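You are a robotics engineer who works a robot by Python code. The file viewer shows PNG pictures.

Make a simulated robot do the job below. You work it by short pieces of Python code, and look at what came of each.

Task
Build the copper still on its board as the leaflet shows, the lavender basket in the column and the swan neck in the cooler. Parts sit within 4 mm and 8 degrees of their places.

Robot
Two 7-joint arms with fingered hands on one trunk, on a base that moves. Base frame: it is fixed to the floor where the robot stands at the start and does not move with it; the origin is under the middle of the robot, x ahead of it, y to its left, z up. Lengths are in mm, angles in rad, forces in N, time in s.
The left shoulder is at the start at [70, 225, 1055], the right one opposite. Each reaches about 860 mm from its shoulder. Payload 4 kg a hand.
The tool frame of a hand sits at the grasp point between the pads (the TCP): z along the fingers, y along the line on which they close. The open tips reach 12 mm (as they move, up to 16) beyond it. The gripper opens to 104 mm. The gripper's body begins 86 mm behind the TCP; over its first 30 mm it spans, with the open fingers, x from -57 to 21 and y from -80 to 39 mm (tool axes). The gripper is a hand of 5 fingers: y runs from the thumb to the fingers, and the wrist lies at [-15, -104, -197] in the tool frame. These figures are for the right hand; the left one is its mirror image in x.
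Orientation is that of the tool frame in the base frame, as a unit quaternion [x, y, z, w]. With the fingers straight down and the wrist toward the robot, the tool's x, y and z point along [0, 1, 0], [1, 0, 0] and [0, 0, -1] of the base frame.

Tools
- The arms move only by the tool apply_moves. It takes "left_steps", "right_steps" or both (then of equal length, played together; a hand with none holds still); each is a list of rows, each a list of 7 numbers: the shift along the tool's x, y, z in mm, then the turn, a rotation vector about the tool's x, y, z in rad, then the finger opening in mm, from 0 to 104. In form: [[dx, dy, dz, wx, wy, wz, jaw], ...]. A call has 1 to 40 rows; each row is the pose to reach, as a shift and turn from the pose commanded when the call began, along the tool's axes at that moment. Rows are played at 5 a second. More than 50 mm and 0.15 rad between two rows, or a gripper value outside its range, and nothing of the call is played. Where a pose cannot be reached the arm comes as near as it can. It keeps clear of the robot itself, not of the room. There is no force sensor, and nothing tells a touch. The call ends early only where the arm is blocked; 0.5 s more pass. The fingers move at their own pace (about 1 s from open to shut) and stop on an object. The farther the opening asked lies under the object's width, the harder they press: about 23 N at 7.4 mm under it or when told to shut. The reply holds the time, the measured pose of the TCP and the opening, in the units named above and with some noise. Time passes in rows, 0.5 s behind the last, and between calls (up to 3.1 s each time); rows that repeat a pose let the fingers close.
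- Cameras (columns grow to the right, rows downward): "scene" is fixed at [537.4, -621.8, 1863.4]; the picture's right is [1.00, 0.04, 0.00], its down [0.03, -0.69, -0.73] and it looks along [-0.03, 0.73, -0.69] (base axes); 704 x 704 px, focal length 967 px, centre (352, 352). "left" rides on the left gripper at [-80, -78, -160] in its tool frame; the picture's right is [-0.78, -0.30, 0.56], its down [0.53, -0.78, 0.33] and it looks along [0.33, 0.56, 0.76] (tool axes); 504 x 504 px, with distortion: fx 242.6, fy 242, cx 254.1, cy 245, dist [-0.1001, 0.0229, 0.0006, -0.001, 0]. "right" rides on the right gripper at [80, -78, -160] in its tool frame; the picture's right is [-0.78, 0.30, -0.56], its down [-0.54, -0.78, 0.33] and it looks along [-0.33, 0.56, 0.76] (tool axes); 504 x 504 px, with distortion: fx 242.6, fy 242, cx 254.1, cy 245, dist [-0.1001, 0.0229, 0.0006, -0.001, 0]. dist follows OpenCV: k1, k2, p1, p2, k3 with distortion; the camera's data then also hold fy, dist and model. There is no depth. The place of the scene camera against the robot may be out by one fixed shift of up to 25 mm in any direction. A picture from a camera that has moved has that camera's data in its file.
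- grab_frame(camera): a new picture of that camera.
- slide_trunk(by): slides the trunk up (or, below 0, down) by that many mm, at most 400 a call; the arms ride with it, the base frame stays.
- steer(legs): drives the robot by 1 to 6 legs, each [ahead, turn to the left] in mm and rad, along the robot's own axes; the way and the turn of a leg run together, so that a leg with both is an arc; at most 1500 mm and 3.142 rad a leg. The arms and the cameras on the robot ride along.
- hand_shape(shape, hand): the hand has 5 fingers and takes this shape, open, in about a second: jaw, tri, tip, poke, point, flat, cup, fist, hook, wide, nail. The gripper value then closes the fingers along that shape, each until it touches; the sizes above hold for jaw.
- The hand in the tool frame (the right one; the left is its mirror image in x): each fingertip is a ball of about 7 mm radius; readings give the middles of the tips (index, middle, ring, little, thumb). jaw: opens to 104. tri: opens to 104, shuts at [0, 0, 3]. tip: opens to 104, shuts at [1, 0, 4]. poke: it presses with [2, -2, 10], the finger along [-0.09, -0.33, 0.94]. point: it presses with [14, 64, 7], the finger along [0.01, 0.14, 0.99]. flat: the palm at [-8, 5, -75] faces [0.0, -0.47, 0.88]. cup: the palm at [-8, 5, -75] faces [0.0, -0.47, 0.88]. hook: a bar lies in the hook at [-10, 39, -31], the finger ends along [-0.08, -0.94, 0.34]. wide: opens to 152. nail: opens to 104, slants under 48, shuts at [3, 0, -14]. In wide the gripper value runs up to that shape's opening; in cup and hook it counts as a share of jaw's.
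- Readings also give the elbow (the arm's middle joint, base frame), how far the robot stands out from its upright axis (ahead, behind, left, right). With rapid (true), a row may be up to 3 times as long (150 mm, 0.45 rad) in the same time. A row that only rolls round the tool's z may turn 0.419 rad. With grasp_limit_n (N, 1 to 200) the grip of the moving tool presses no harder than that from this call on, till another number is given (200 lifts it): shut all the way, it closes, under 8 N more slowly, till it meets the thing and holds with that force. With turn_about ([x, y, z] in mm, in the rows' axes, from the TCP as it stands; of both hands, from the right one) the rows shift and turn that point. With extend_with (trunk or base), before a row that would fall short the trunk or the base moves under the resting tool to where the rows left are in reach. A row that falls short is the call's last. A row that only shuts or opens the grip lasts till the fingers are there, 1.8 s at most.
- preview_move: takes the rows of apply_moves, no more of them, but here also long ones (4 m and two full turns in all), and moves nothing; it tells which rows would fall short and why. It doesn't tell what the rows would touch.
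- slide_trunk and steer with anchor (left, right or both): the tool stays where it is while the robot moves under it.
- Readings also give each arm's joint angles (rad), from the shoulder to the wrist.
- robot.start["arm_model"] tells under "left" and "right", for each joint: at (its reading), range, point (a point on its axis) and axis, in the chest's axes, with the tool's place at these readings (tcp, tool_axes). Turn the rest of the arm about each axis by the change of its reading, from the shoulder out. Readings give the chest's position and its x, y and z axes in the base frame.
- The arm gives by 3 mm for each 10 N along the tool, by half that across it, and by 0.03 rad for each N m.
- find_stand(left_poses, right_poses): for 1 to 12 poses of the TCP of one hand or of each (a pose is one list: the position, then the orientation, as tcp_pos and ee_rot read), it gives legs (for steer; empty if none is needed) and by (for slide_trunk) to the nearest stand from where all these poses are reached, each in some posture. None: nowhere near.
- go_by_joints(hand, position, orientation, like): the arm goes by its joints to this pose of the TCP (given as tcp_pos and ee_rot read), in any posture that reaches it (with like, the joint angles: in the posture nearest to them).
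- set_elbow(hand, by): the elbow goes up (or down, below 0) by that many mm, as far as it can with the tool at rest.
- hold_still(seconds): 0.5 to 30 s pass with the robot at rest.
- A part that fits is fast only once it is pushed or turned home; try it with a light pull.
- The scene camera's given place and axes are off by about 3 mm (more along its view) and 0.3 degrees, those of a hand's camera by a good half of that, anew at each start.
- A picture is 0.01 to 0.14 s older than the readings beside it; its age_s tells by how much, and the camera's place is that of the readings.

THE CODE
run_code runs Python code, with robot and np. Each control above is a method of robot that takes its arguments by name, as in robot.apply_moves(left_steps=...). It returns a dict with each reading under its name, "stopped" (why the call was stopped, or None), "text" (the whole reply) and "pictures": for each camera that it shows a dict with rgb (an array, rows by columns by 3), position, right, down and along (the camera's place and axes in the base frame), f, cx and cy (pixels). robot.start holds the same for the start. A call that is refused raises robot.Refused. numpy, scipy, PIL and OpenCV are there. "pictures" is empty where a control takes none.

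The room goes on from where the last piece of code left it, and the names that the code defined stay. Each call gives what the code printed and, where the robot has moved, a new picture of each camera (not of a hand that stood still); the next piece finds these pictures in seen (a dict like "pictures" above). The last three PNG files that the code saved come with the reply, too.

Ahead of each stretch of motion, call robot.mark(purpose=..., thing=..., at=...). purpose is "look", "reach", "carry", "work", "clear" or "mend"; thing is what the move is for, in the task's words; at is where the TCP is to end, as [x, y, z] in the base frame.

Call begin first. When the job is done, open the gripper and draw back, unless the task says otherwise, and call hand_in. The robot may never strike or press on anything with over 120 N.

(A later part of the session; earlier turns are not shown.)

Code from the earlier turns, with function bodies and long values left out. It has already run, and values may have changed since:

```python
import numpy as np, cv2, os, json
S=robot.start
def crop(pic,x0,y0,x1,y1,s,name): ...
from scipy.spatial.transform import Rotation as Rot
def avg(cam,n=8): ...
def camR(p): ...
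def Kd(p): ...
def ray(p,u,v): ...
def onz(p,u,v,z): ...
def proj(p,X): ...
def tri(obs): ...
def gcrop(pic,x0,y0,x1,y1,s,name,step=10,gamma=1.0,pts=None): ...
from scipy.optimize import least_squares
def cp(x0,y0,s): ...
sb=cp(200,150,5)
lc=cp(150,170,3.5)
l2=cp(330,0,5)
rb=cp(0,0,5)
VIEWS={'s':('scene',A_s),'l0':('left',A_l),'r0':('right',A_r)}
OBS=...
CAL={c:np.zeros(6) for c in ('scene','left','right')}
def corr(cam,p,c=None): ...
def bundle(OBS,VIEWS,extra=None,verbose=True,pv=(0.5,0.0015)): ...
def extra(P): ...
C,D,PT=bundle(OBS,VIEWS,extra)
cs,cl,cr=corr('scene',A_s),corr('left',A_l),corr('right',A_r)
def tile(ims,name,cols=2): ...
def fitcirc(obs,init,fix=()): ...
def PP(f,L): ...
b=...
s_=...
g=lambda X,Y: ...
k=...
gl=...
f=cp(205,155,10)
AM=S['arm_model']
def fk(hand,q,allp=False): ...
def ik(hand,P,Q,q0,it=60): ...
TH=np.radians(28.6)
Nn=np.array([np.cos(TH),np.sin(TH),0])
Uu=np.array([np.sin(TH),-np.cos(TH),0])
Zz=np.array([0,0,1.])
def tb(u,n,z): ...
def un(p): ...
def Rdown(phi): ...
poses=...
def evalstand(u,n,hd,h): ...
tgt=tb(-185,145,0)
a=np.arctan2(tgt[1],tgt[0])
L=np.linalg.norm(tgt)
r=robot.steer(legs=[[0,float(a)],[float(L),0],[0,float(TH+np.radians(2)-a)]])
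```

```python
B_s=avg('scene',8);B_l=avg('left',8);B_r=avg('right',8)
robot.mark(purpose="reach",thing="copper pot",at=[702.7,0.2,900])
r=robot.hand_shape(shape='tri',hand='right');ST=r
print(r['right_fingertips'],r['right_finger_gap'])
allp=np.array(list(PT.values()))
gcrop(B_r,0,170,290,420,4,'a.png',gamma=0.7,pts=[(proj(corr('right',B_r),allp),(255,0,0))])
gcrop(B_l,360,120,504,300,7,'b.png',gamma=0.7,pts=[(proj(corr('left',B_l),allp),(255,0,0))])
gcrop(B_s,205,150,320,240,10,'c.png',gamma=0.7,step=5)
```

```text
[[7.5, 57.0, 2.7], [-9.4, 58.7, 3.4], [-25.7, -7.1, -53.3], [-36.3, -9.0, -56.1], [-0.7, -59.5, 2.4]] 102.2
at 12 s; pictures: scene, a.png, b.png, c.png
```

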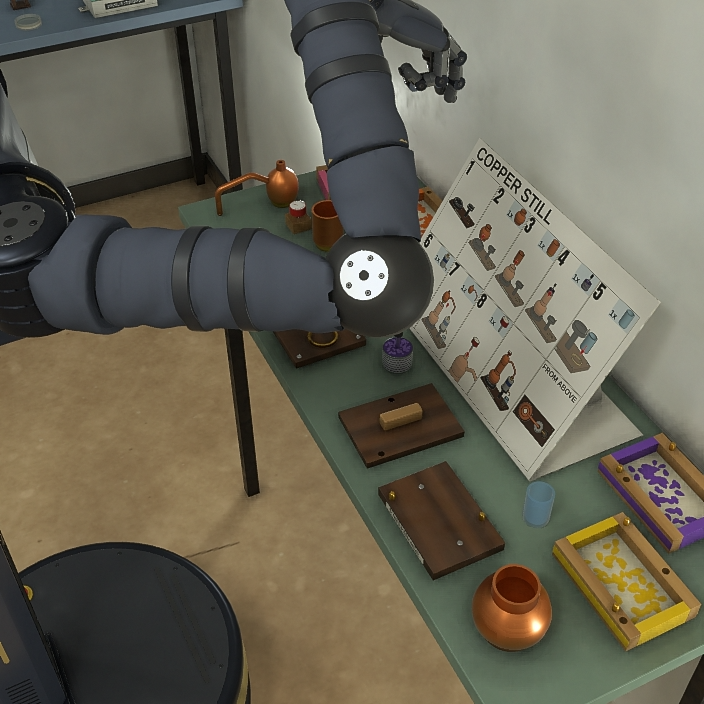

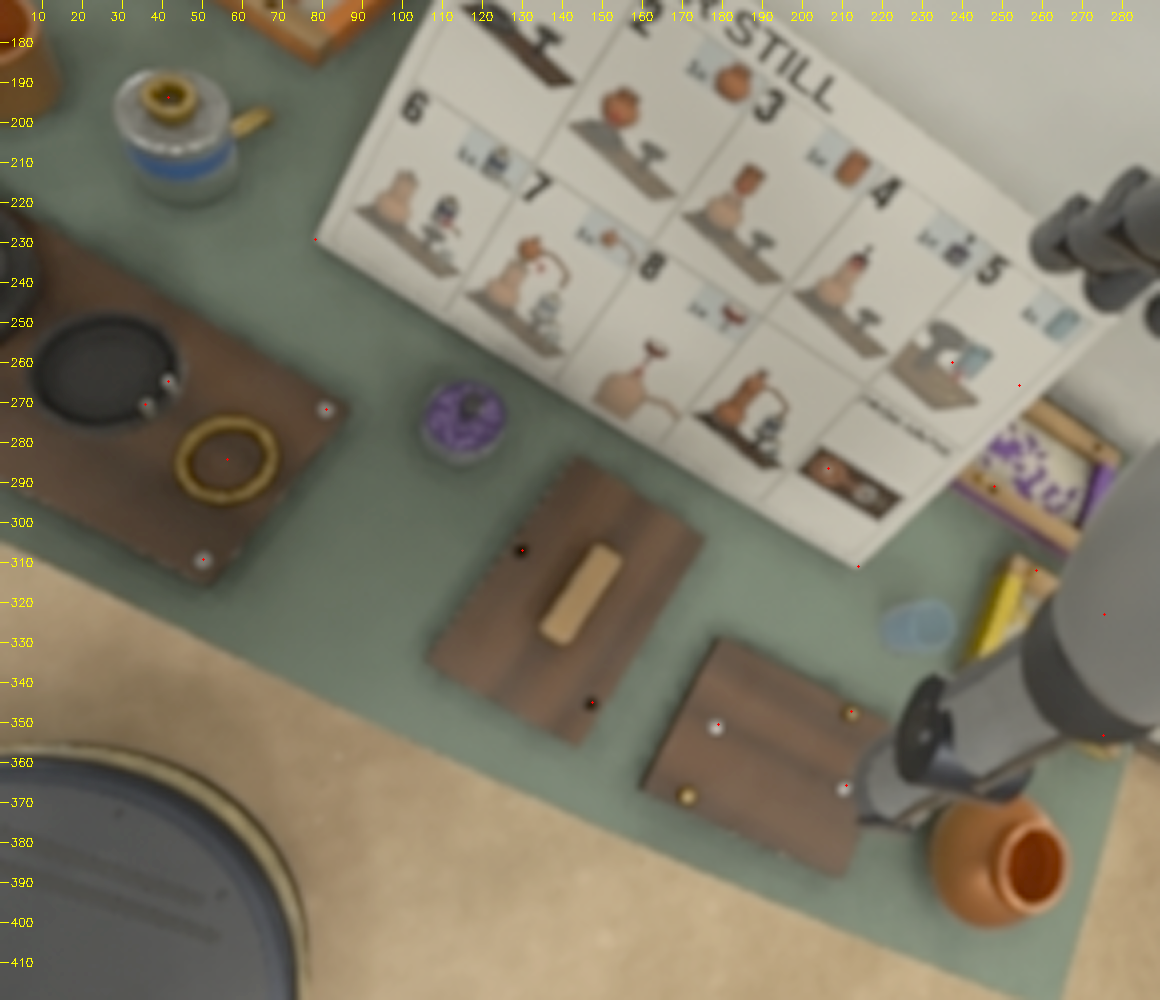

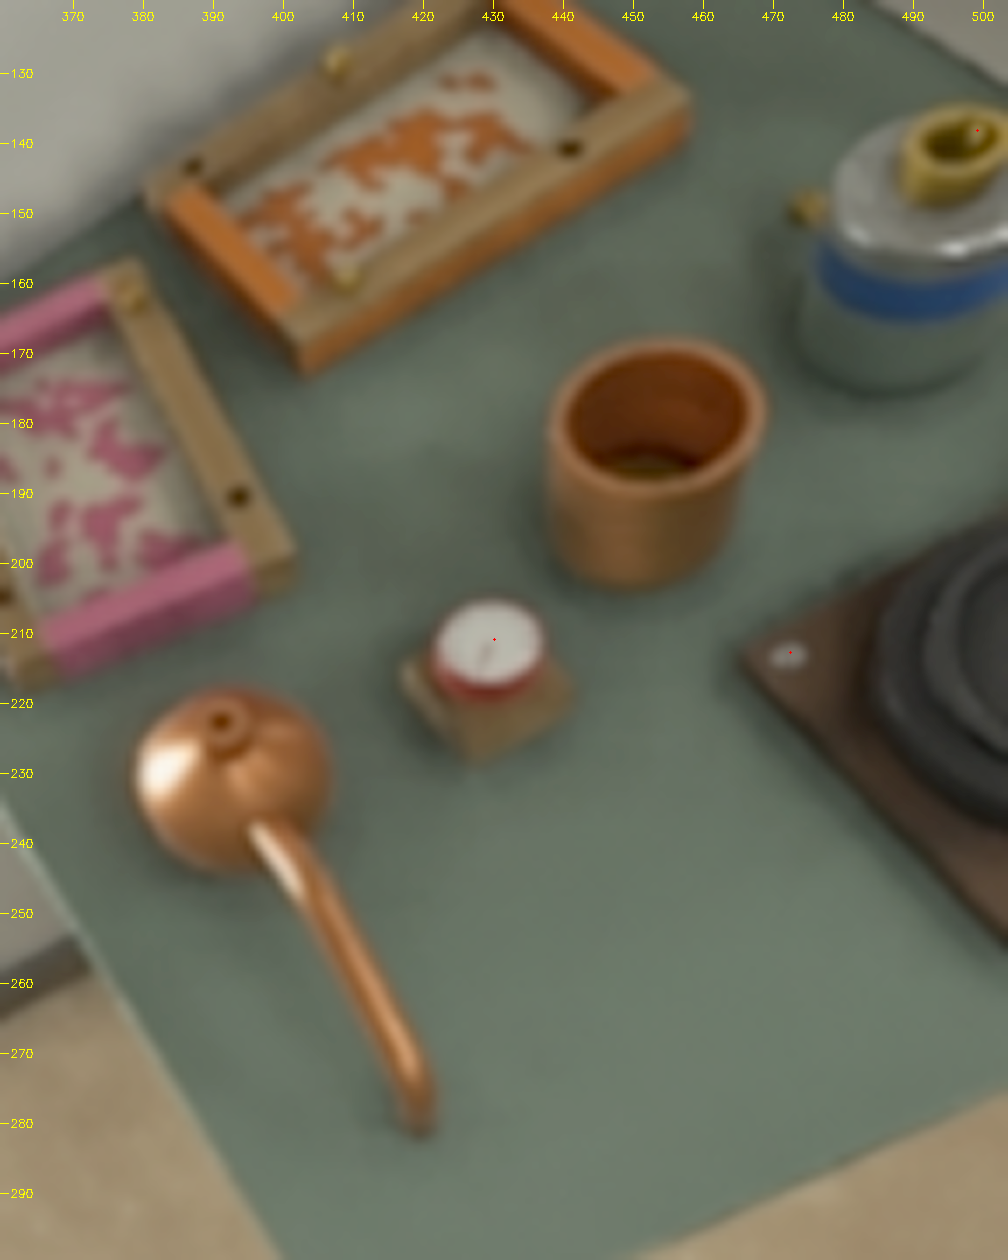

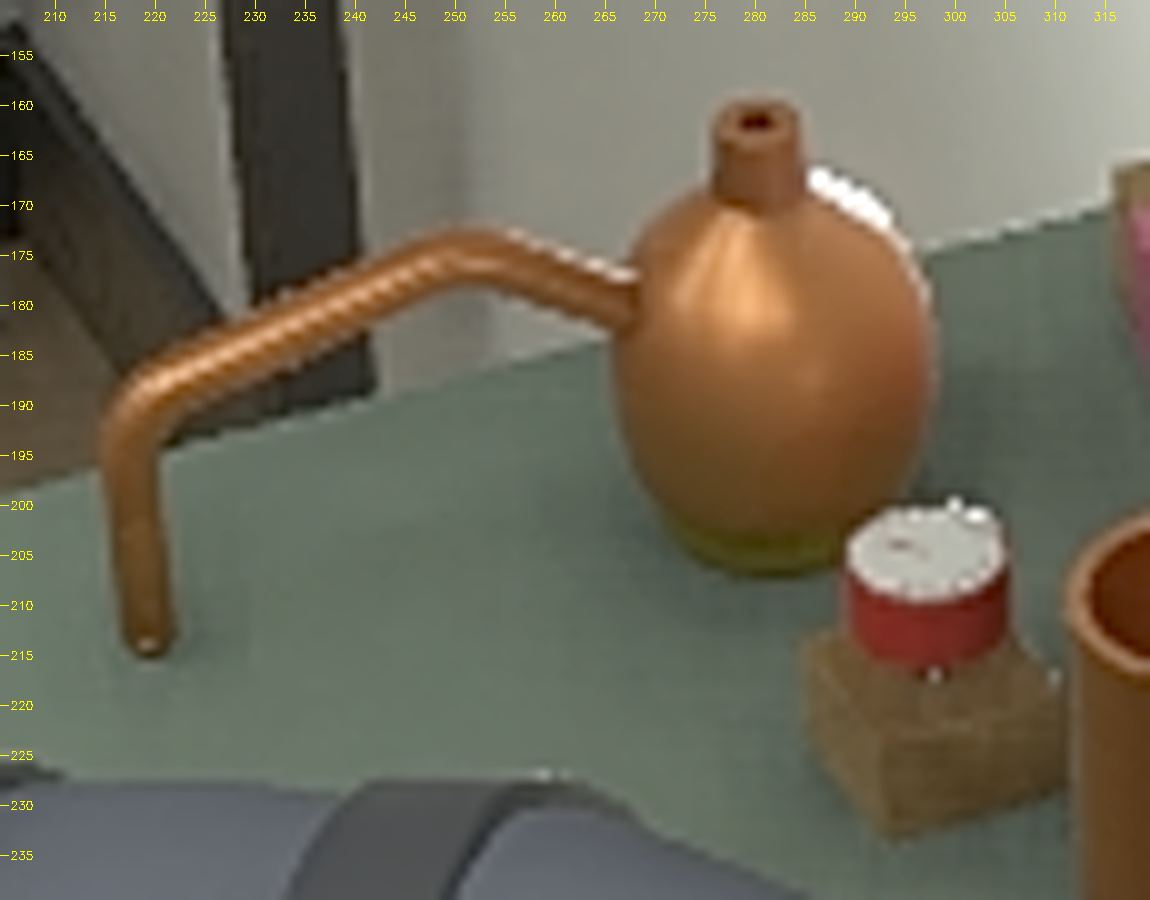

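```python
VIEWS['l1']=('left',B_l);VIEWS['r1']=('right',B_r)
f=cp(0,170,4)
for n,a in dict(scA=(203,560),scB=(325,410),ring=(226,460),pin1=(146,405),pin2=(168,381),coolsock=(168,96),h1=(521,551),h2=(591,703),sc1=(716,727),sc2=(844,789),peg=(851,712),leafBR=(857,569),dial=(828,469),ph=(993,489)).items(): OBS[n]['r1']=f(*a)
f=cp(360,120,7);g=cp(205,150,10)
OBS['scD']['l1']=f(788,655);OBS['thermo']['l1']=f(489,642);OBS['coolsock']['l1']=f(962,140)
OBS['headtop']={'s':g(757,121),'l0':lc(87,944),'l1':f(222,722)}
OBS['neckend']={'s':g(148,641),'l1':f(418,1122),'l0':lc(335,1155)}
OBS['ohole']={'s':sb(1056,412),'l1':f(570,149)}
OBS['knob']={'s':cp(375,318,10)(235,91),'l0':cp(335,178,10)(180,140),'r1':cp(0,170,4)(473,402)}
OBS['potrim']={'s':proj(cs,[702.8,0.1,905.8])[0],'r0':rb(691,701),'r1':cp(0,170,4)(1033,866)}
OBS['coltop']={'s':cp(300,190,10)(277,193),'l1':f(658,415)}
OBS['spout']={'s':cp(300,190,10)(930,703),'r1':cp(0,170,4)(263,118),'l1':f(806,203)}
C,D,PT=bundle(OBS,VIEWS,extra);CAL.update(C)
g0=robot.grab_frame(camera='right');print(g0.keys());print(g0['text'])
print(np.array([robot.grab_frame(camera='right')['pictures']['right']['position'] for _ in range(5)]))
```

```text
scene [ 6.497  9.832 11.338] [-2.795 -0.448  0.375]
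left [-0.728 -0.344 -0.359] [ 2.125  2.619 -1.786]
right [-0.464  1.055 -0.425] [-1.19  -0.098 -2.353]
scA [414.7 437.7 833.3] [1.7 1.5 2.2] {'s': [-0.2, 0.2], 'l0': [-0.2, -0.1], 'r1': [-0.1, 0.0]}
scB [502.5 485.3 833.3] [1.9 1.6 2.2] {'s': [0.1, -0.2], 'l0': [0.1, 0.1], 'r1': [0.1, 0.1]}
scC [295.6 657.1 833.3] [1.7 1.8 2.2] {'s': [-0.1, -0.3], 'l0': [0.1, -0.1]}
scD [383.3 705.7 833.3] [1.8 2.  2.2] {'s': [0.0, 0.2], 'l0': [0.1, 0.1], 'l1': [-0.1, -0.1]}
ring [447.3 481.8 836.2] [1.8 1.6 2.3] {'s': [-0.3, 0.0], 'l0': [-0.2, -0.1], 'r1': [0.2, 0.0]}
pin1 [428.8 501.4 928.3] [1.7 1.5 2.2] {'s': [-0.0, 0.1], 'l0': [-0.1, -0.1], 'r1': [-0.2, -0.0]}
pin2 [441.3 507.8 928.2] [1.7 1.5 2.2] {'s': [-0.2, 0.1], 'l0': [-0.2, -0.1], 'r1': [-0.0, 0.2]}
thermo [383.6 788.4 864.8] [1.9 2.1 2.3] {'s': [0.0, 0.0], 'l0': [-0.1, -0.0], 'l1': [0.1, 0.1]}
coolsock [501.7 657.9 915.4] [1.9 1.9 2.2] {'s': [0.0, 0.2], 'l0': [-0.5, 0.2], 'l1': [0.1, -0.1], 'r1': [0.1, 0.2]}
leafBL [544.6 589.9 823.3] [2.  1.9 2.2] {'s': [0.1, -0.2], 'l0': [0.2, 0.1]}
h1 [555.9 354.9 829.9] [2.  1.6 2.2] {'s': [0.3, -0.1], 'l0': [0.2, 0.2], 'r1': [-0.0, 0.1]}
h2 [544.1 251.8 829.9] [1.9 1.5 2.2] {'s': [0.2, -0.1], 'l0': [0.1, 0.2], 'r1': [0.0, 0.2]}
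sc1 [598.4 193.3 834.4] [2.1 1.6 2.2] {'s': [0.1, -0.1], 'l0': [0.2, 0.1], 'r1': [0.1, -0.1]}
sc2 [646.4 105.  834.5] [2.2 1.6 2.2] {'s': [-0.1, 0.1], 'r0': [-0.0, 0.1], 'r1': [0.1, -0.2]}
peg [675.6 143.9 840.7] [2.2 1.6 2.2] {'s': [0.1, 0.1], 'l0': [-0.1, -0.1], 'r0': [-0.1, -0.2], 'r1': [-0.2, 0.3]}
leafBR [744.6 219.  823.4] [2.4 1.7 2.2] {'s': [-0.2, 0.1], 'l0': [-0.2, -0.1], 'r0': [0.1, -0.0], 'r1': [-0.0, -0.2]}
ypeg [856.7 134.6 852.3] [2.7 1.9 2.2] {'s': [0.1, -0.2], 'l0': [0.3, 0.2], 'r0': [0.1, 0.1]}
yh1 [893.4  66.2 846.8] [2.8 2.  2.3] {'s': [0.0, 0.1], 'r0': [-0.1, -0.0]}
yh2 [831.2  -3.9 846.8] [2.6 1.9 2.3] {'s': [0.1, -0.1], 'r0': [-0.0, 0.2]}
ph [868.3 207.3 846.8] [2.7 2.  2.3] {'s': [-0.0, -0.0], 'r0': [0.1, -0.1], 'r1': [0.0, 0.1]}
ppeg [938.6 263.5 851.9] [3.  2.5 2.8] {'s': [-0.0, 0.2], 'r0': [-0.1, -0.2]}
standc [913.2 309.  823.2] [3.  2.6 3. ] {'s': [-0.0, -0.3], 'r0': [0.1, 0.2]}
dial [739.4 295.6 878.7] [2.3 1.7 2.1] {'s': [0.2, -0.1], 'l0': [0.1, 0.1], 'r1': [-0.2, 0.2]}
headtop [348.2 865.8 902.5] [1.9 2.2 2.2] {'s': [0.4, 0.1], 'l0': [-0.0, 0.4], 'l1': [0.0, -0.1]}
neckend [236.9 819.3 820.7] [1.8 2.1 2.5] {'s': [0.1, -0.7], 'l0': [0.4, -0.2], 'l1': [-0.0, 0.5]}
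ohole [584. 741. 847.] [2.2 2.3 2.4] {'s': [0.1, -0.1], 'l1': [0.1, 0.2]}
knob [563.3 441.4 894.6] [2.  1.6 2.1] {'s': [-0.1, 0.2], 'l0': [-0.1, -0.3], 'r1': [-0.3, -0.1]}
potrim [701.    0.8 905.3] [2.3 1.7 2.2] {'s': [-0.1, 0.0], 'r0': [-0.1, 0.0], 'r1': [0.4, -0.3]}
coltop [440.  737.7 893.2] [1.9 2.  2.2] {'s': [0.0, -0.0], 'l1': [0.0, 0.0]}
spout [552.3 676.  834.2] [2.2 2.1 2.5] {'s': [-0.7, 0.6], 'l1': [-0.1, -0.6], 'r1': [0.2, -1.1]}
dict_keys(['stopped', 'text', 'taken', 'pictures'])
taken
[[ 442.2  333.4 1498.6]
 [ 442.2  333.4 1498.6]
 [ 442.2  333.4 1498.6]
 [ 442.2  333.4 1498.6]
 [ 442.2  333.4 1498.6]]
at 12 s; pictures: none, as the robot has not moved
```

```python
from scipy.interpolate import CubicSpline
CMD={}
def meas(hand,st=None):
    st=st or ST
    return np.array(st[hand+'_tcp_pos'],float),Rot.from_quat(st[hand+'_ee_rot']).as_matrix()
for h in('left','right'):
    P,Q=meas(h);CMD[h]=[P,Q,104.]
def bez(ctrl,t):
    c=np.array(ctrl,float)
    while len(c)>1: c=c[:-1]*(1-t)+c[1:]*t
    return c[0]
def prof(n,ramp=0.3):
    t=(np.arange(2000)+.5)/2000;v=np.minimum(1,np.minimum(t,1-t)/ramp);v=0.5-0.5*np.cos(np.pi*v);v=v+0.12
    s=np.r_[0,np.cumsum(v)];s/=s[-1];return np.interp(np.arange(1,n+1)/n,np.linspace(0,1,2001),s)
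def rounded(pts,rad):
    pts=[np.array(p,float) for p in pts];out=[pts[0]]
    for i in range(1,len(pts)-1):
        a,b,c=pts[i-1],pts[i],pts[i+1];rr=rad[i-1] if hasattr(rad,'__len__') else rad
        la,lc_=np.linalg.norm(b-a),np.linalg.norm(c-b)
        ra=min(rr,la*(1 if i==1 else .5));rc=min(rr,lc_*(1 if i==len(pts)-2 else .5))
        p0=b+(a-b)/la*ra;p1=b+(c-b)/lc_*rc
        out+= [bez([p0,b,p1],t) for t in np.linspace(0,1,25)]
    out.append(pts[-1]);return np.array(out)
def path(hand,pts,Q1=None,jaw=None,v=38,rad=60,rot=(0,1),jw=(0,1),n=None,start=None,ramp=0.3):
    P0_,Q0,j0=start or CMD[hand];Q1=Q0 if Q1 is None else Q1;jaw=j0 if jaw is None else jaw
    c=rounded([P0_]+list(pts),rad);s=np.r_[0,np.cumsum(np.linalg.norm(np.diff(c,axis=0),axis=1))];L=max(s[-1],1e-9)
    w=Rot.from_matrix(Q0.T@Q1).as_rotvec()
    sm=lambda x,ab:(lambda y:0.5*y+0.5*y*y*(3-2*y))(np.clip((x-ab[0])/(ab[1]-ab[0]),0,1))
    for m in ([n] if n else range(1,200)):
        f=prof(m,ramp)
        out=[[np.array([np.interp(x*L,s,c[:,k]) for k in range(3)]),Q0@Rot.from_rotvec(w*sm(x,rot)).as_matrix(),j0+(jaw-j0)*sm(x,jw)] for x in f]
        dp=np.diff(np.r_[0,f]).max()*L;dw=np.diff(np.r_[0,sm(f,rot)]).max()*np.linalg.norm(w)
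        if dp<=v and dw<=0.13: break
    return out
def torows(hand,tr):
    P,Q,_=CMD[hand]
    return [[float(x) for x in np.r_[Q.T@(p-P),Rot.from_matrix(Q.T@q).as_rotvec(),j]] for p,q,j in tr]
LOG=[]
def play(left=None,right=None,prev=False,**kw):
    global ST
    T={h:list(t) for h,t in(('left',left),('right',right)) if t is not None}
    n=max(len(t) for t in T.values())
    for t in T.values(): t+= [t[-1]]*(n-len(t))
    args={h+'_steps':torows(h,t) for h,t in T.items()}
    if prev:
        r=robot.preview_move(**args);print(n,'rows:',r['text']);return r
    r=robot.apply_moves(**args,**kw);ST=r;LOG.append(r)
    for h,t in T.items():
        CMD[h]=list(t[-1]);P,Q=meas(h)
        print(h,'n',n,'pos',P,'err',np.round(P-t[-1][0],1),'rot err',np.round(Rot.from_matrix(Q@t[-1][1].T).as_rotvec()*1e3,1),'gap',r[h+'_finger_gap'],'q',r[h+'_joint angles'],'elbow',r[h+'_elbow'])
        print('  tips',r[h+'_fingertips'])
    print('t',r['t'],'stopped',r['stopped'],'chest',r['chest position'])
    if r['stopped']: print(r['text'])
    return r
pot=np.array([701.0,0.6,905.3])
tr=path('right',[pot+[-15,30,200],pot+[0,0,45]],Rdown(-12),80,rad=120,v=45)
play(right=tr,prev=True)
robot.mark(purpose="reach",thing="copper pot",at=[701,1,904])
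play(right=tr);
```

```text
17 rows: every row is in reach
right fingertips at the last pose, as now bent (base frame): [[754.0, 24.0, 947.0], [760.0, 8.0, 946.0], [701.0, -26.0, 1003.0], [703.0, -37.0, 1006.0], [644.0, -17.0, 949.0]]
right n 17 pos [701.2   0.1 950.5] err [ 0.2 -0.5  0.2] rot err [ 1.6 -1.2 -3.1] gap 81.0 q [1.011, 1.627, -1.477, 1.789, 1.011, -0.564, 0.766] elbow [382.1, -211.7, 1286.6]
  tips [[9.1, 47.3, 3.9], [-9.0, 46.9, 4.0], [-25.2, -7.3, -54.9], [-36.8, -8.3, -62.0], [0.2, -48.8, 3.1]]
t 15.9 stopped None chest [38.6, 232.4, 1287.6]
at 16 s; pictures: scene, right
```

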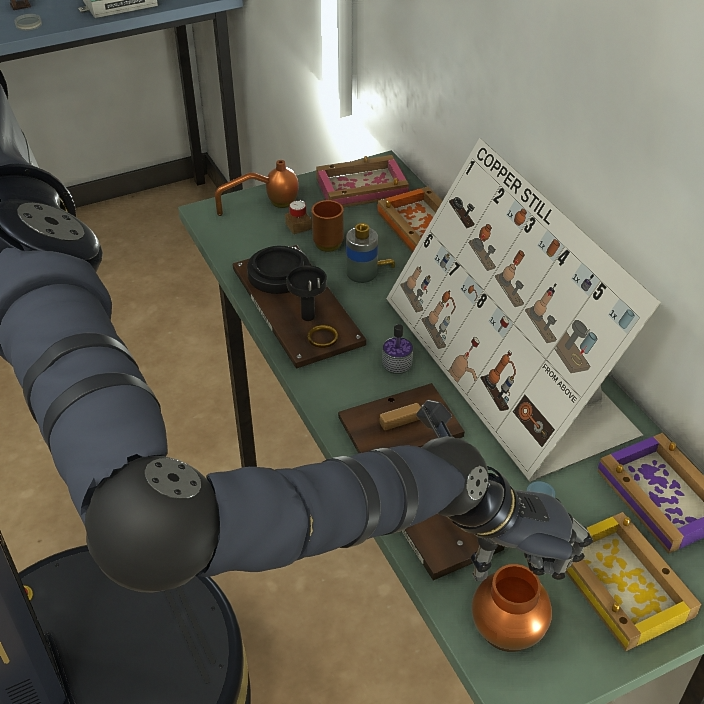

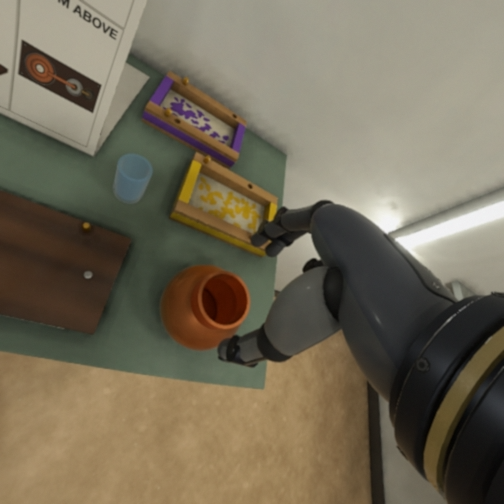

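```python
R2=avg('right',8);S2=avg('scene',8)
def circ(x,y,z,r,n=60,Q=None):
    t=np.linspace(0,2*np.pi,n,endpoint=False);c=np.c_[r*np.cos(t),r*np.sin(t),0*t]
    return (c if Q is None else c@Q.T)+[x,y,z]
def tipsW(hand,st=None):
    st=st or ST;P,Q=meas(hand,st);return P+np.array(st[hand+'_fingertips'])@Q.T
q=corr('right',R2);allp=np.array(list(PT.values()))
cc=np.r_[circ(*pot,27.3),circ(*pot,24),circ(pot[0],pot[1],886,27.3),circ(749,161.8,870,18),circ(749,161.8,821,18)]
gcrop(R2,20,40,300,380,3.6,'a.png',gamma=0.7,pts=[(proj(q,allp),(255,0,0)),(proj(q,cc),(0,255,0)),(proj(q,tipsW('right')),(0,255,255))])
q=corr('scene',S2)
gcrop(S2,460,480,600,660,6.5,'b.png',gamma=0.7,pts=[(proj(q,cc),(0,255,0)),(proj(q,tipsW('right')),(0,255,255))])
```

```text
Traceback (most recent call last):
  File "code13", line 10, in <module>
    gcrop(R2,20,40,300,380,3.6,'a.png',gamma=0.7,pts=[(proj(q,allp),(255,0,0)),(proj(q,cc),(0,255,0)),(proj(q,tipsW('right')),(0,255,255))])
    ~~~~~^^^^^^^^^^^^^^^^^^^^^^^^^^^^^^^^^^^^^^^^^^^^^^^^^^^^^^^^^^^^^^^^^^^^^^^^^^^^^^^^^^^^^^^^^^^^^^^^^^^^^^^^^^^^^^^^^^^^^^^^^^^^^^^^^^^
  File "code2", line 41, in gcrop
    cv2.circle(c,(int(round((u-x0+0.5)*s-0.5)),int(round((v-y0+0.5)*s-0.5))),1,col,-1)
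    ~~~~~~~~~~^^^^^^^^^^^^^^^^^^^^^^^^^^^^^^^^^^^^^^^^^^^^^^^^^^^^^^^^^^^^^^^^^^^^^^^^
cv2.error: OpenCV(4.12.0) :-1: error: (-5:Bad argument) in function 'circle'
> Overload resolution failed:
>  - Can't parse 'center'. Sequence item with index 0 has a wrong type
>  - Can't parse 'center'. Sequence item with index 0 has a wrong type
at 16 s; pictures: none, as the robot has not moved
```

```python
_gcrop=gcrop
def gcrop(pic,x0,y0,x1,y1,s,name,step=10,gamma=1.0,pts=None):
    if pts is not None: pts=[(np.atleast_2d(pp)[np.all(np.abs(np.atleast_2d(pp))<2000,axis=1)],col) for pp,col in pts]
    return _gcrop(pic,x0,y0,x1,y1,s,name,step,gamma,pts)
q=corr('right',R2)
gcrop(R2,20,40,300,380,3.6,'a.png',gamma=0.7,pts=[(proj(q,allp),(255,0,0)),(proj(q,cc),(0,255,0)),(proj(q,tipsW('right')),(0,255,255))])
q=corr('scene',S2)
gcrop(S2,460,480,600,660,6.5,'b.png',gamma=0.7,pts=[(proj(q,cc),(0,255,0)),(proj(q,tipsW('right')),(0,255,255))]);
```

```text
at 16 s; pictures: a.png, b.png
```

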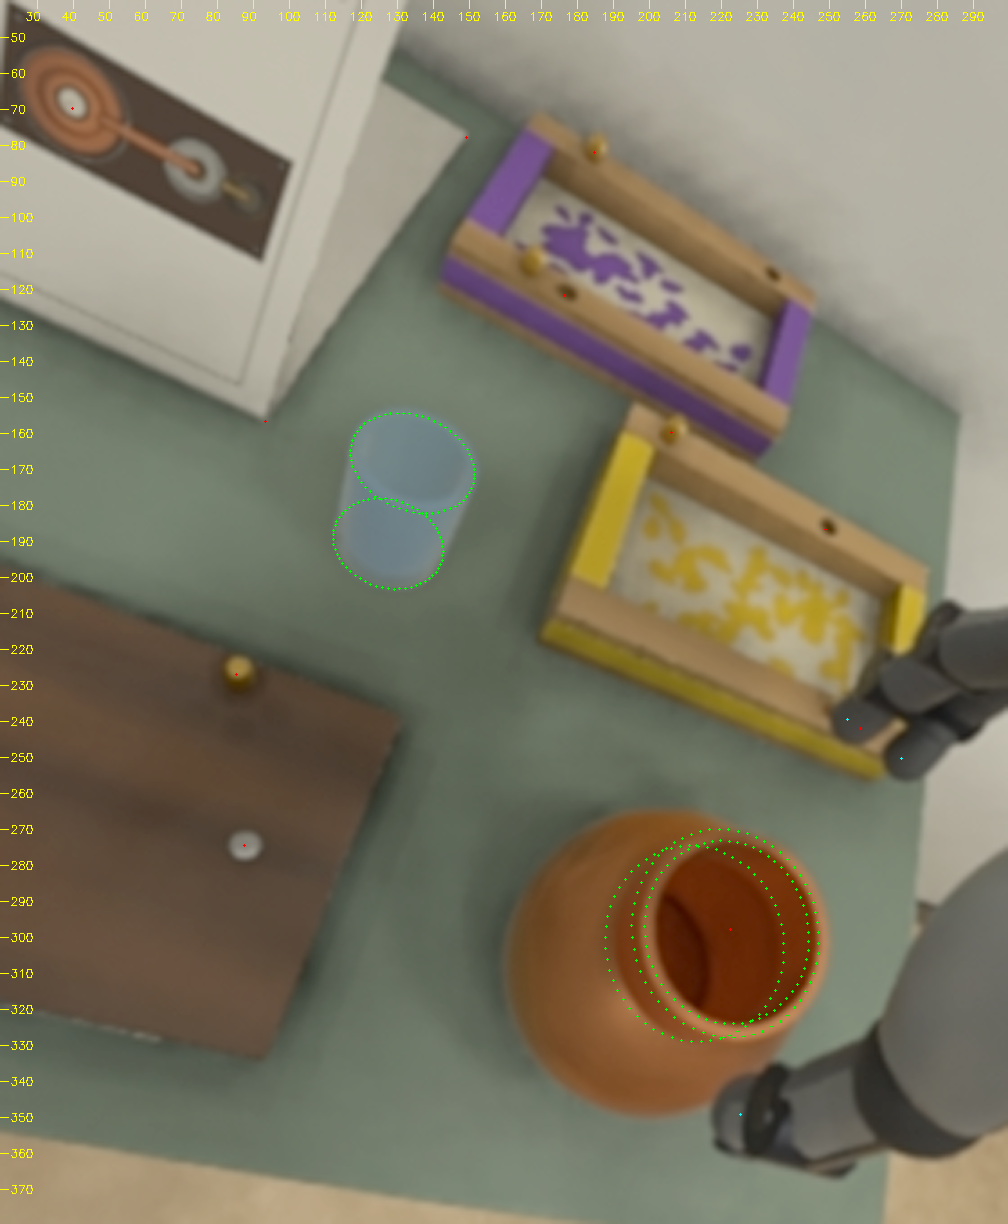

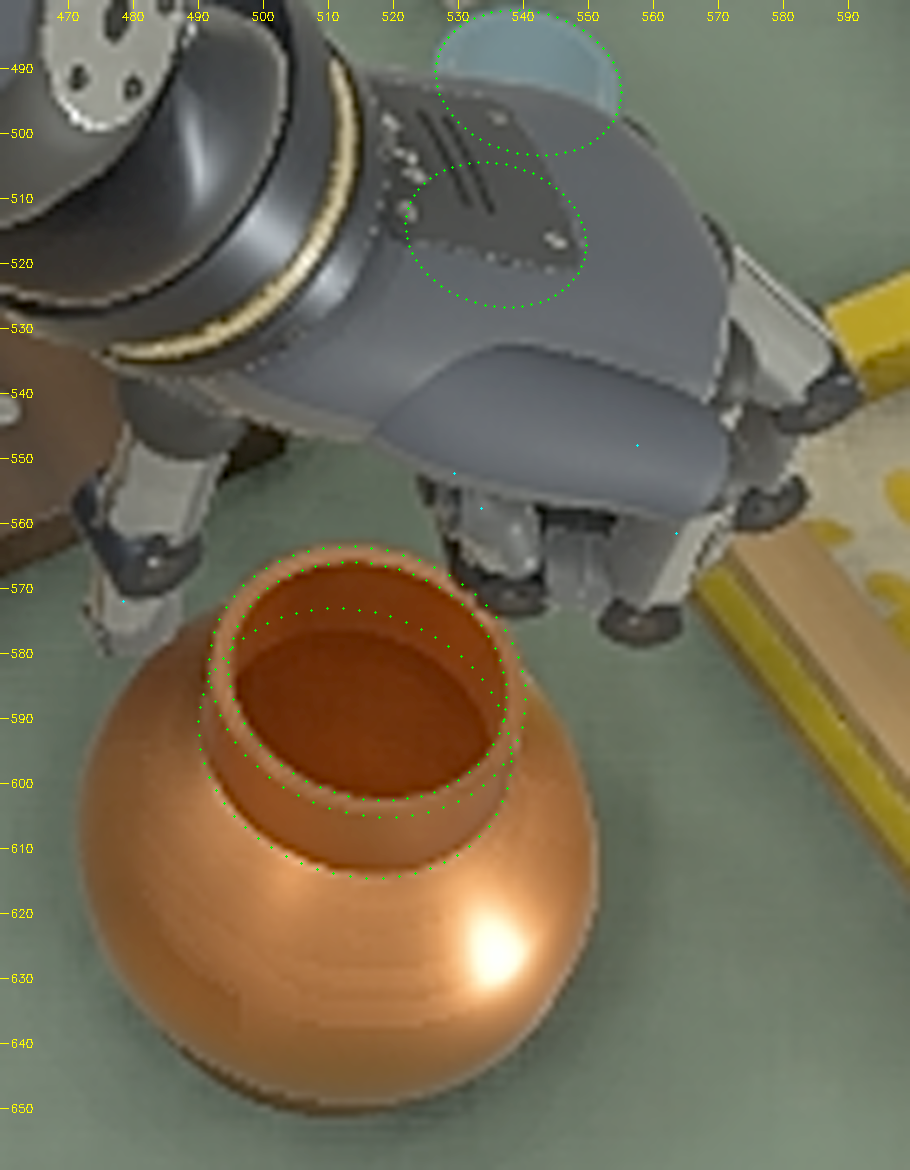

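```python
from scipy.ndimage import map_coordinates, gaussian_filter1d
def edges(p,c,arc=(0,360),w=3,col=(1,1,1),n=48,Q=None,thr=2):
    # edge points near projected circle; col: weights, positive = value rises outward
    t=np.radians(np.linspace(arc[0],arc[1],n,endpoint=False));im=p['rgb'].astype(float)@np.array(col,float)
    E=np.c_[np.cos(t),np.sin(t),0*t];T=np.c_[-np.sin(t),np.cos(t),0*t]
    if Q is not None: E=E@Q.T;T=T@Q.T
    a=proj(p,np.array(c[:3])+c[3]*E);b=proj(p,np.array(c[:3])+c[3]*E+0.1*T);ce=proj(p,c[:3])[0];out=[]
    s=np.arange(-w-1,w+1.01,0.1)
    for A,B in zip(a,b):
        tg=(B-A)/np.linalg.norm(B-A);nn=np.array([tg[1],-tg[0]]);nn*=np.sign(nn@(A-ce))
        if not(w+2<A[0]<im.shape[1]-w-3 and w+2<A[1]<im.shape[0]-w-3): continue
        v=np.mean([map_coordinates(im,[A[1]+s*nn[1]+k*tg[1],A[0]+s*nn[0]+k*tg[0]],order=1) for k in(-.7,0,.7)],0)
        g=gaussian_filter1d(v,6,order=1)*10;g=g[10:-10];i=int(np.argmax(g))
        if 0<i<len(g)-1 and g[i]>thr: out.append(A+s[10+i]*nn)
    return out
def fitc(obs,init,fix=(),Q=None):
    init=np.array(init,float); free=[i for i in range(4) if 'xyzr'[i] not in fix]
    def res(a):
        c=init.copy();c[free]=a;r=[];ring=circ(*c,n=720,Q=Q)
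        for p,pts in obs:
            if not len(pts): continue
            uv=proj(p,ring);pts=np.array(pts);i=np.argmin(np.linalg.norm(uv[None]-pts[:,None],axis=2),1)
            tg=uv[(i+1)%720]-uv[i-1];nn=np.c_[tg[:,1],-tg[:,0]];nn/=np.linalg.norm(nn,axis=1)[:,None]
            r.append(np.sum((pts-uv[i])*nn,1))
        return np.concatenate(r)
    s=least_squares(res,init[free],loss='cauchy',f_scale=0.4);c=init.copy();c[free]=s.x
    return np.round(c,2),round(float(np.median(np.abs(s.fun))),2),len(s.fun)
def ellc(p,c,fix='z',**kw):
    for _ in range(2):
        e=edges(p,c,**kw);c2=fitc([(p,e)],c,fix);c=c2[0]
    return proj(p,c[:3])[0],c2
VIEWS['r2']=('right',R2);f=cp(20,40,3.6)
for n,a in dict(sc2=(245,845),peg=(239,673),leafBR=(265,420),dial=(72,103),ph=(567,292),ppeg=(595,148),standc=(469,133),ypeg=(673,431),yh1=(829,526)).items(): OBS[n]['r2']=f(*a)
for v,z in(('r2',0),('r0',0),('s',0),('r1',0)):
    uv,c2=ellc(corr(*VIEWS[v]),[*(pot+([1,-2,0] if v=='r2' else 0)),24],col=(0,1,0),w=2.5);print(v,uv,OBS['potrim'].get(v),c2);OBS['potrim'][v]=uv
C,D,PT=bundle(OBS,VIEWS,extra,verbose=False);CAL.update(C);print(C,D['r2'])
for k in('potrim','sc2','leafBR','scA','scC','ring'):print(k,PT[k])
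```

```text
r2 [225.201 298.205] None (array([702.62,  -1.66, 905.3 ,  24.2 ]), 0.09, 48)
r0 [138.44  139.339] (137.8, 139.8) (array([703.61,   0.97, 905.3 ,  23.38]), 0.08, 47)
s [516.266 583.887] [516.153 583.898] (array([701.29,   0.85, 905.3 ,  23.89]), 0.02, 48)
r1 [258.653 386.13 ] (257.875, 386.125) (array([700.99,  -0.79, 905.3 ,  22.44]), 0.03, 48)
{'scene': array([ 5.321,  8.441, 12.911, -0.003,  0.   ,  0.   ]), 'left': array([-0.631, -0.674, -0.998,  0.002,  0.004, -0.002]), 'right': array([-1.267,  1.102, -0.611, -0.002,  0.   , -0.002])} [-0.285 -0.016  0.181 -0.001 -0.001 -0.   ]
potrim [699.888  -0.011 908.479]
sc2 [645.41  104.947 836.038]
leafBR [743.399 218.53  824.73 ]
scA [414.38  437.095 834.594]
scC [295.575 655.963 834.516]
ring [446.911 481.043 837.491]
at 16 s; pictures: none, as the robot has not moved
```

```python
pot=PT['potrim'].copy()
tr=path('right',[pot+[-0.2,0.3,-6]],None,70,v=18)
tr.append([tr[-1][0],tr[-1][1],40])
play(right=tr);
R3=avg('right',6)
q=corr('right',R3)
cc=np.r_[circ(*pot,27.3),circ(*pot,24)]
gcrop(R3,140,200,340,380,5,'a.png',gamma=0.7,pts=[(proj(q,cc),(0,255,0)),(proj(q,tipsW('right')),(0,255,255))]);
```

```text
right n 5 pos [700.    1.3 901.6] err [ 0.3  1.  -0.9] rot err [ 1.6 -1.2 -3.1] gap 42.6 q [0.939, 1.553, -1.532, 1.717, 0.846, -0.464, 0.923] elbow [398.4, -198.7, 1271.0]
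  tips [[8.9, 29.1, 3.9], [-9.1, 29.8, 4.1], [-24.5, -7.1, -61.5], [-35.7, -8.0, -66.8], [-0.3, -31.9, 2.2]]
t 18.5 stopped None chest [38.7, 232.4, 1287.6]
at 19 s; pictures: scene, right, a.png
```

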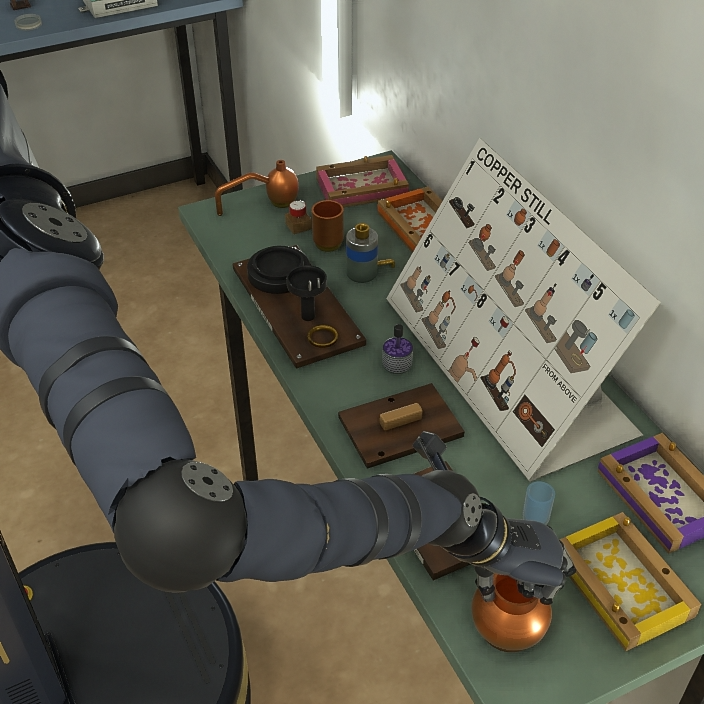

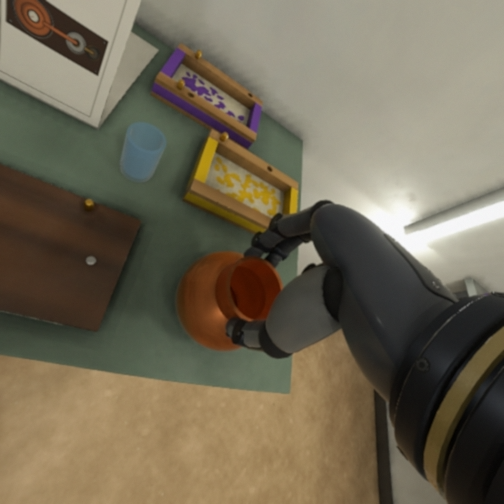

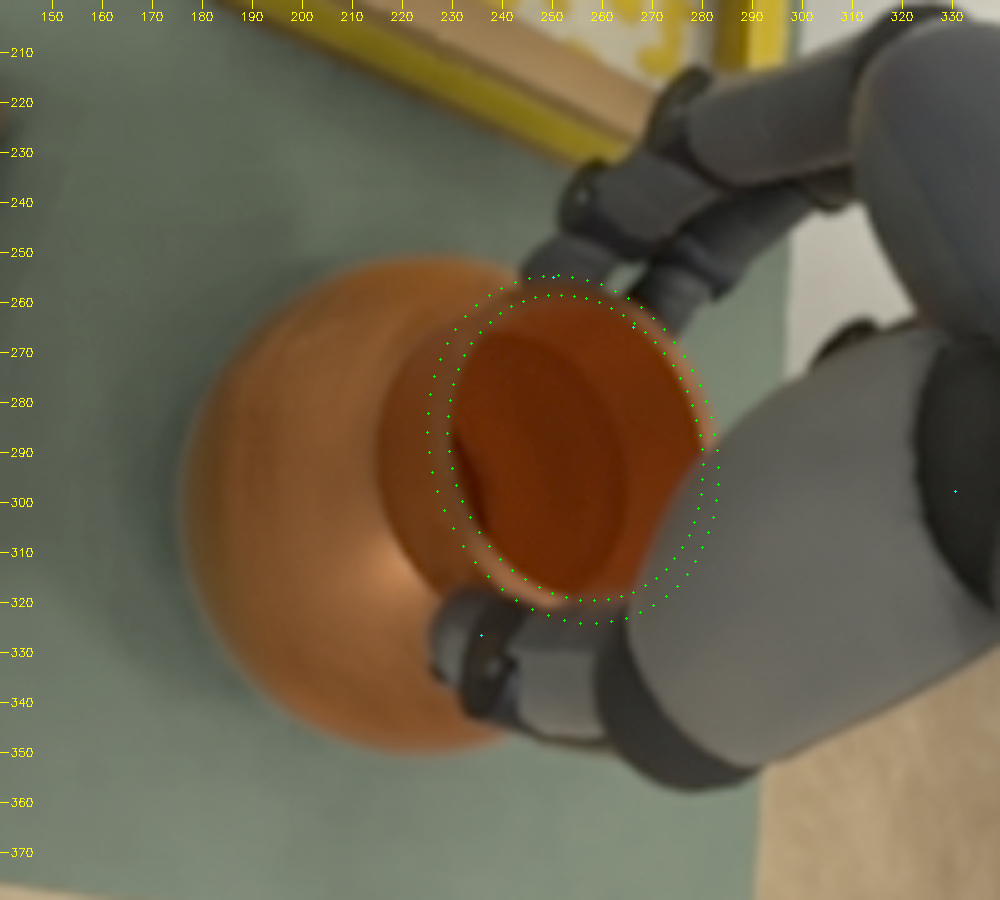

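```python
def inhand(hand,X,st=None):
    P,Q=meas(hand,st);return Q.T@(np.array(X)-P)
def board():
    A,B,C_,D_=[PT[k] for k in('scA','scB','scC','scD')]
    c=(A+B+C_+D_)/4;u=(A+B-C_-D_);u[2]=0;u/=np.linalg.norm(u);return c,u
bc,bu=board();print(bc,bu,np.degrees(np.arctan2(bu[1],bu[0])))
# the seats in the board's own frame, from the first fit
c0=np.mean([[415.3,438.6,832.6],[503.4,486.3,832.6],[295.6,658.5,832.6],[383.7,707.7,832.6]],0)
for nm,p in(('burner',[364.1,637.9,855]),('stand',[421.7,531.2,909.4]),('ring',[448.2,482.9,835.6])): print(nm,(p-c0)@bu,(p-c0)@np.cross(Zz,bu),p[2]-c0[2])
burner=bc-73.7*bu+[0,0,22.4];print(burner)
CMD['right'][2]=0
p0=CMD['right'][0]
tr=path('right',[p0+[0,0,150],[burner[0],burner[1],1060],[burner[0],burner[1],990]],Rdown(42),0,rad=[110,70],v=42,rot=(0.1,0.92))
play(right=tr,prev=True)
robot.mark(purpose="carry",thing="copper pot",at=[round(burner[0]),round(burner[1]),931])
play(right=tr);
```

```text
[398.795 570.494 834.56 ] [ 0.476 -0.879  0.   ] -61.55366944216733
burner -74.12431911999687 -0.10459443987399925 22.399999999999977
stand 47.130032627641526 -0.283988586822642 76.79999999999995
ring 102.22135557075757 0.009501408409929244 3.0
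[363.689 635.296 856.96 ]
29 rows: every row is in reach
right fingertips at the last pose, as now bent (base frame): [[366.0, 665.0, 986.0], [383.0, 660.0, 986.0], [386.0, 620.0, 1052.0], [396.0, 615.0, 1057.0], [354.0, 605.0, 987.0]]
right n 29 pos [365.  636.  990.8] err [1.3 0.7 0.8] rot err [2.3 1.6 1.1] gap 41.0 q [1.253, 0.003, -1.538, 1.546, 0.749, -1.169, 0.932] elbow [472.6, 250.7, 1185.3]
  tips [[9.5, 28.0, 4.1], [-9.4, 29.1, 4.0], [-26.5, -4.0, -66.1], [-36.5, -5.1, -70.6], [1.1, -32.0, 3.0]]
t 25.2 stopped None chest [39.2, 232.3, 1290.3]
at 25 s; pictures: scene, right
```

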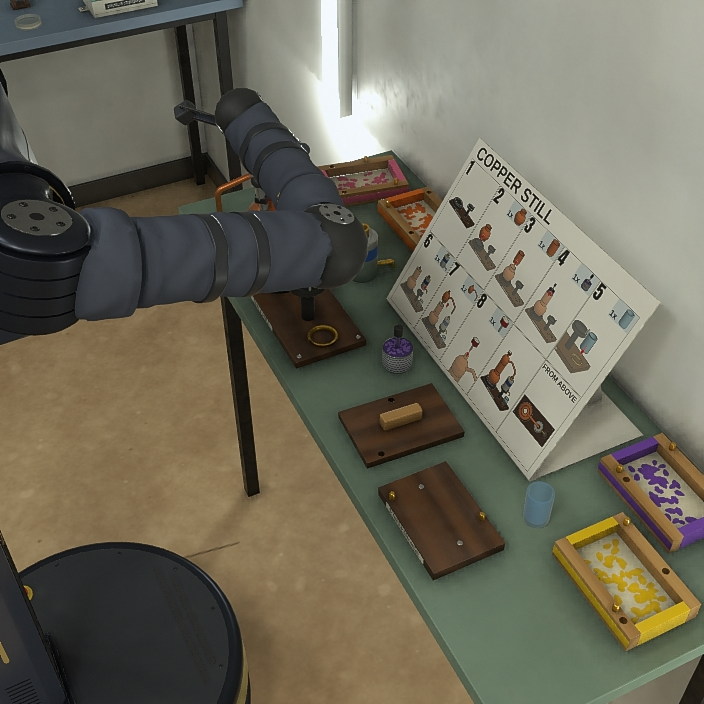

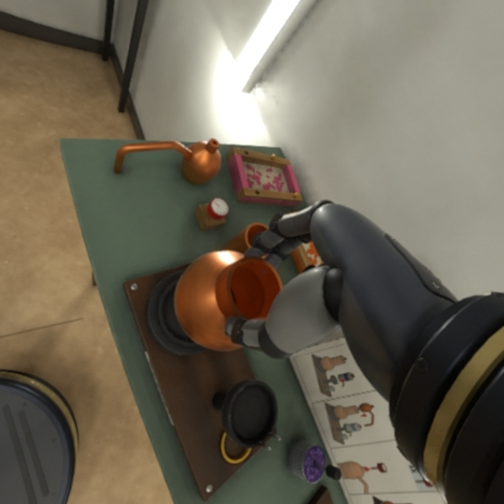

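```python
R4=avg('right',8);ST4=ST
q=corr('right',R4);allp=np.array(list(PT.values()))
P,Q=meas('right');ph=inhand('right',pot,LOG[1]);print(ph);pc=P+Q@ph
cc=np.r_[circ(*pc,27),circ(*pc,24),circ(*burner,36.5),circ(burner[0],burner[1],851.5,51.5),circ(burner[0],burner[1],833,51.5)]
gcrop(R4,110,230,310,504,4.4,'a.png',gamma=0.6,pts=[(proj(q,allp),(255,0,0)),(proj(q,cc),(0,255,0))])
gcrop(R4,100,125,270,245,6,'b.png',gamma=0.7,pts=[(proj(q,allp),(255,0,0))])
tile([gcrop(R3,165,240,300,360,5,None,gamma=0.6),gcrop(R4,165,240,300,360,5,None,gamma=0.6)],'c.png')
```

```text
[-1.218 -0.467 -6.881]
at 25 s; pictures: a.png, b.png, c.png
```

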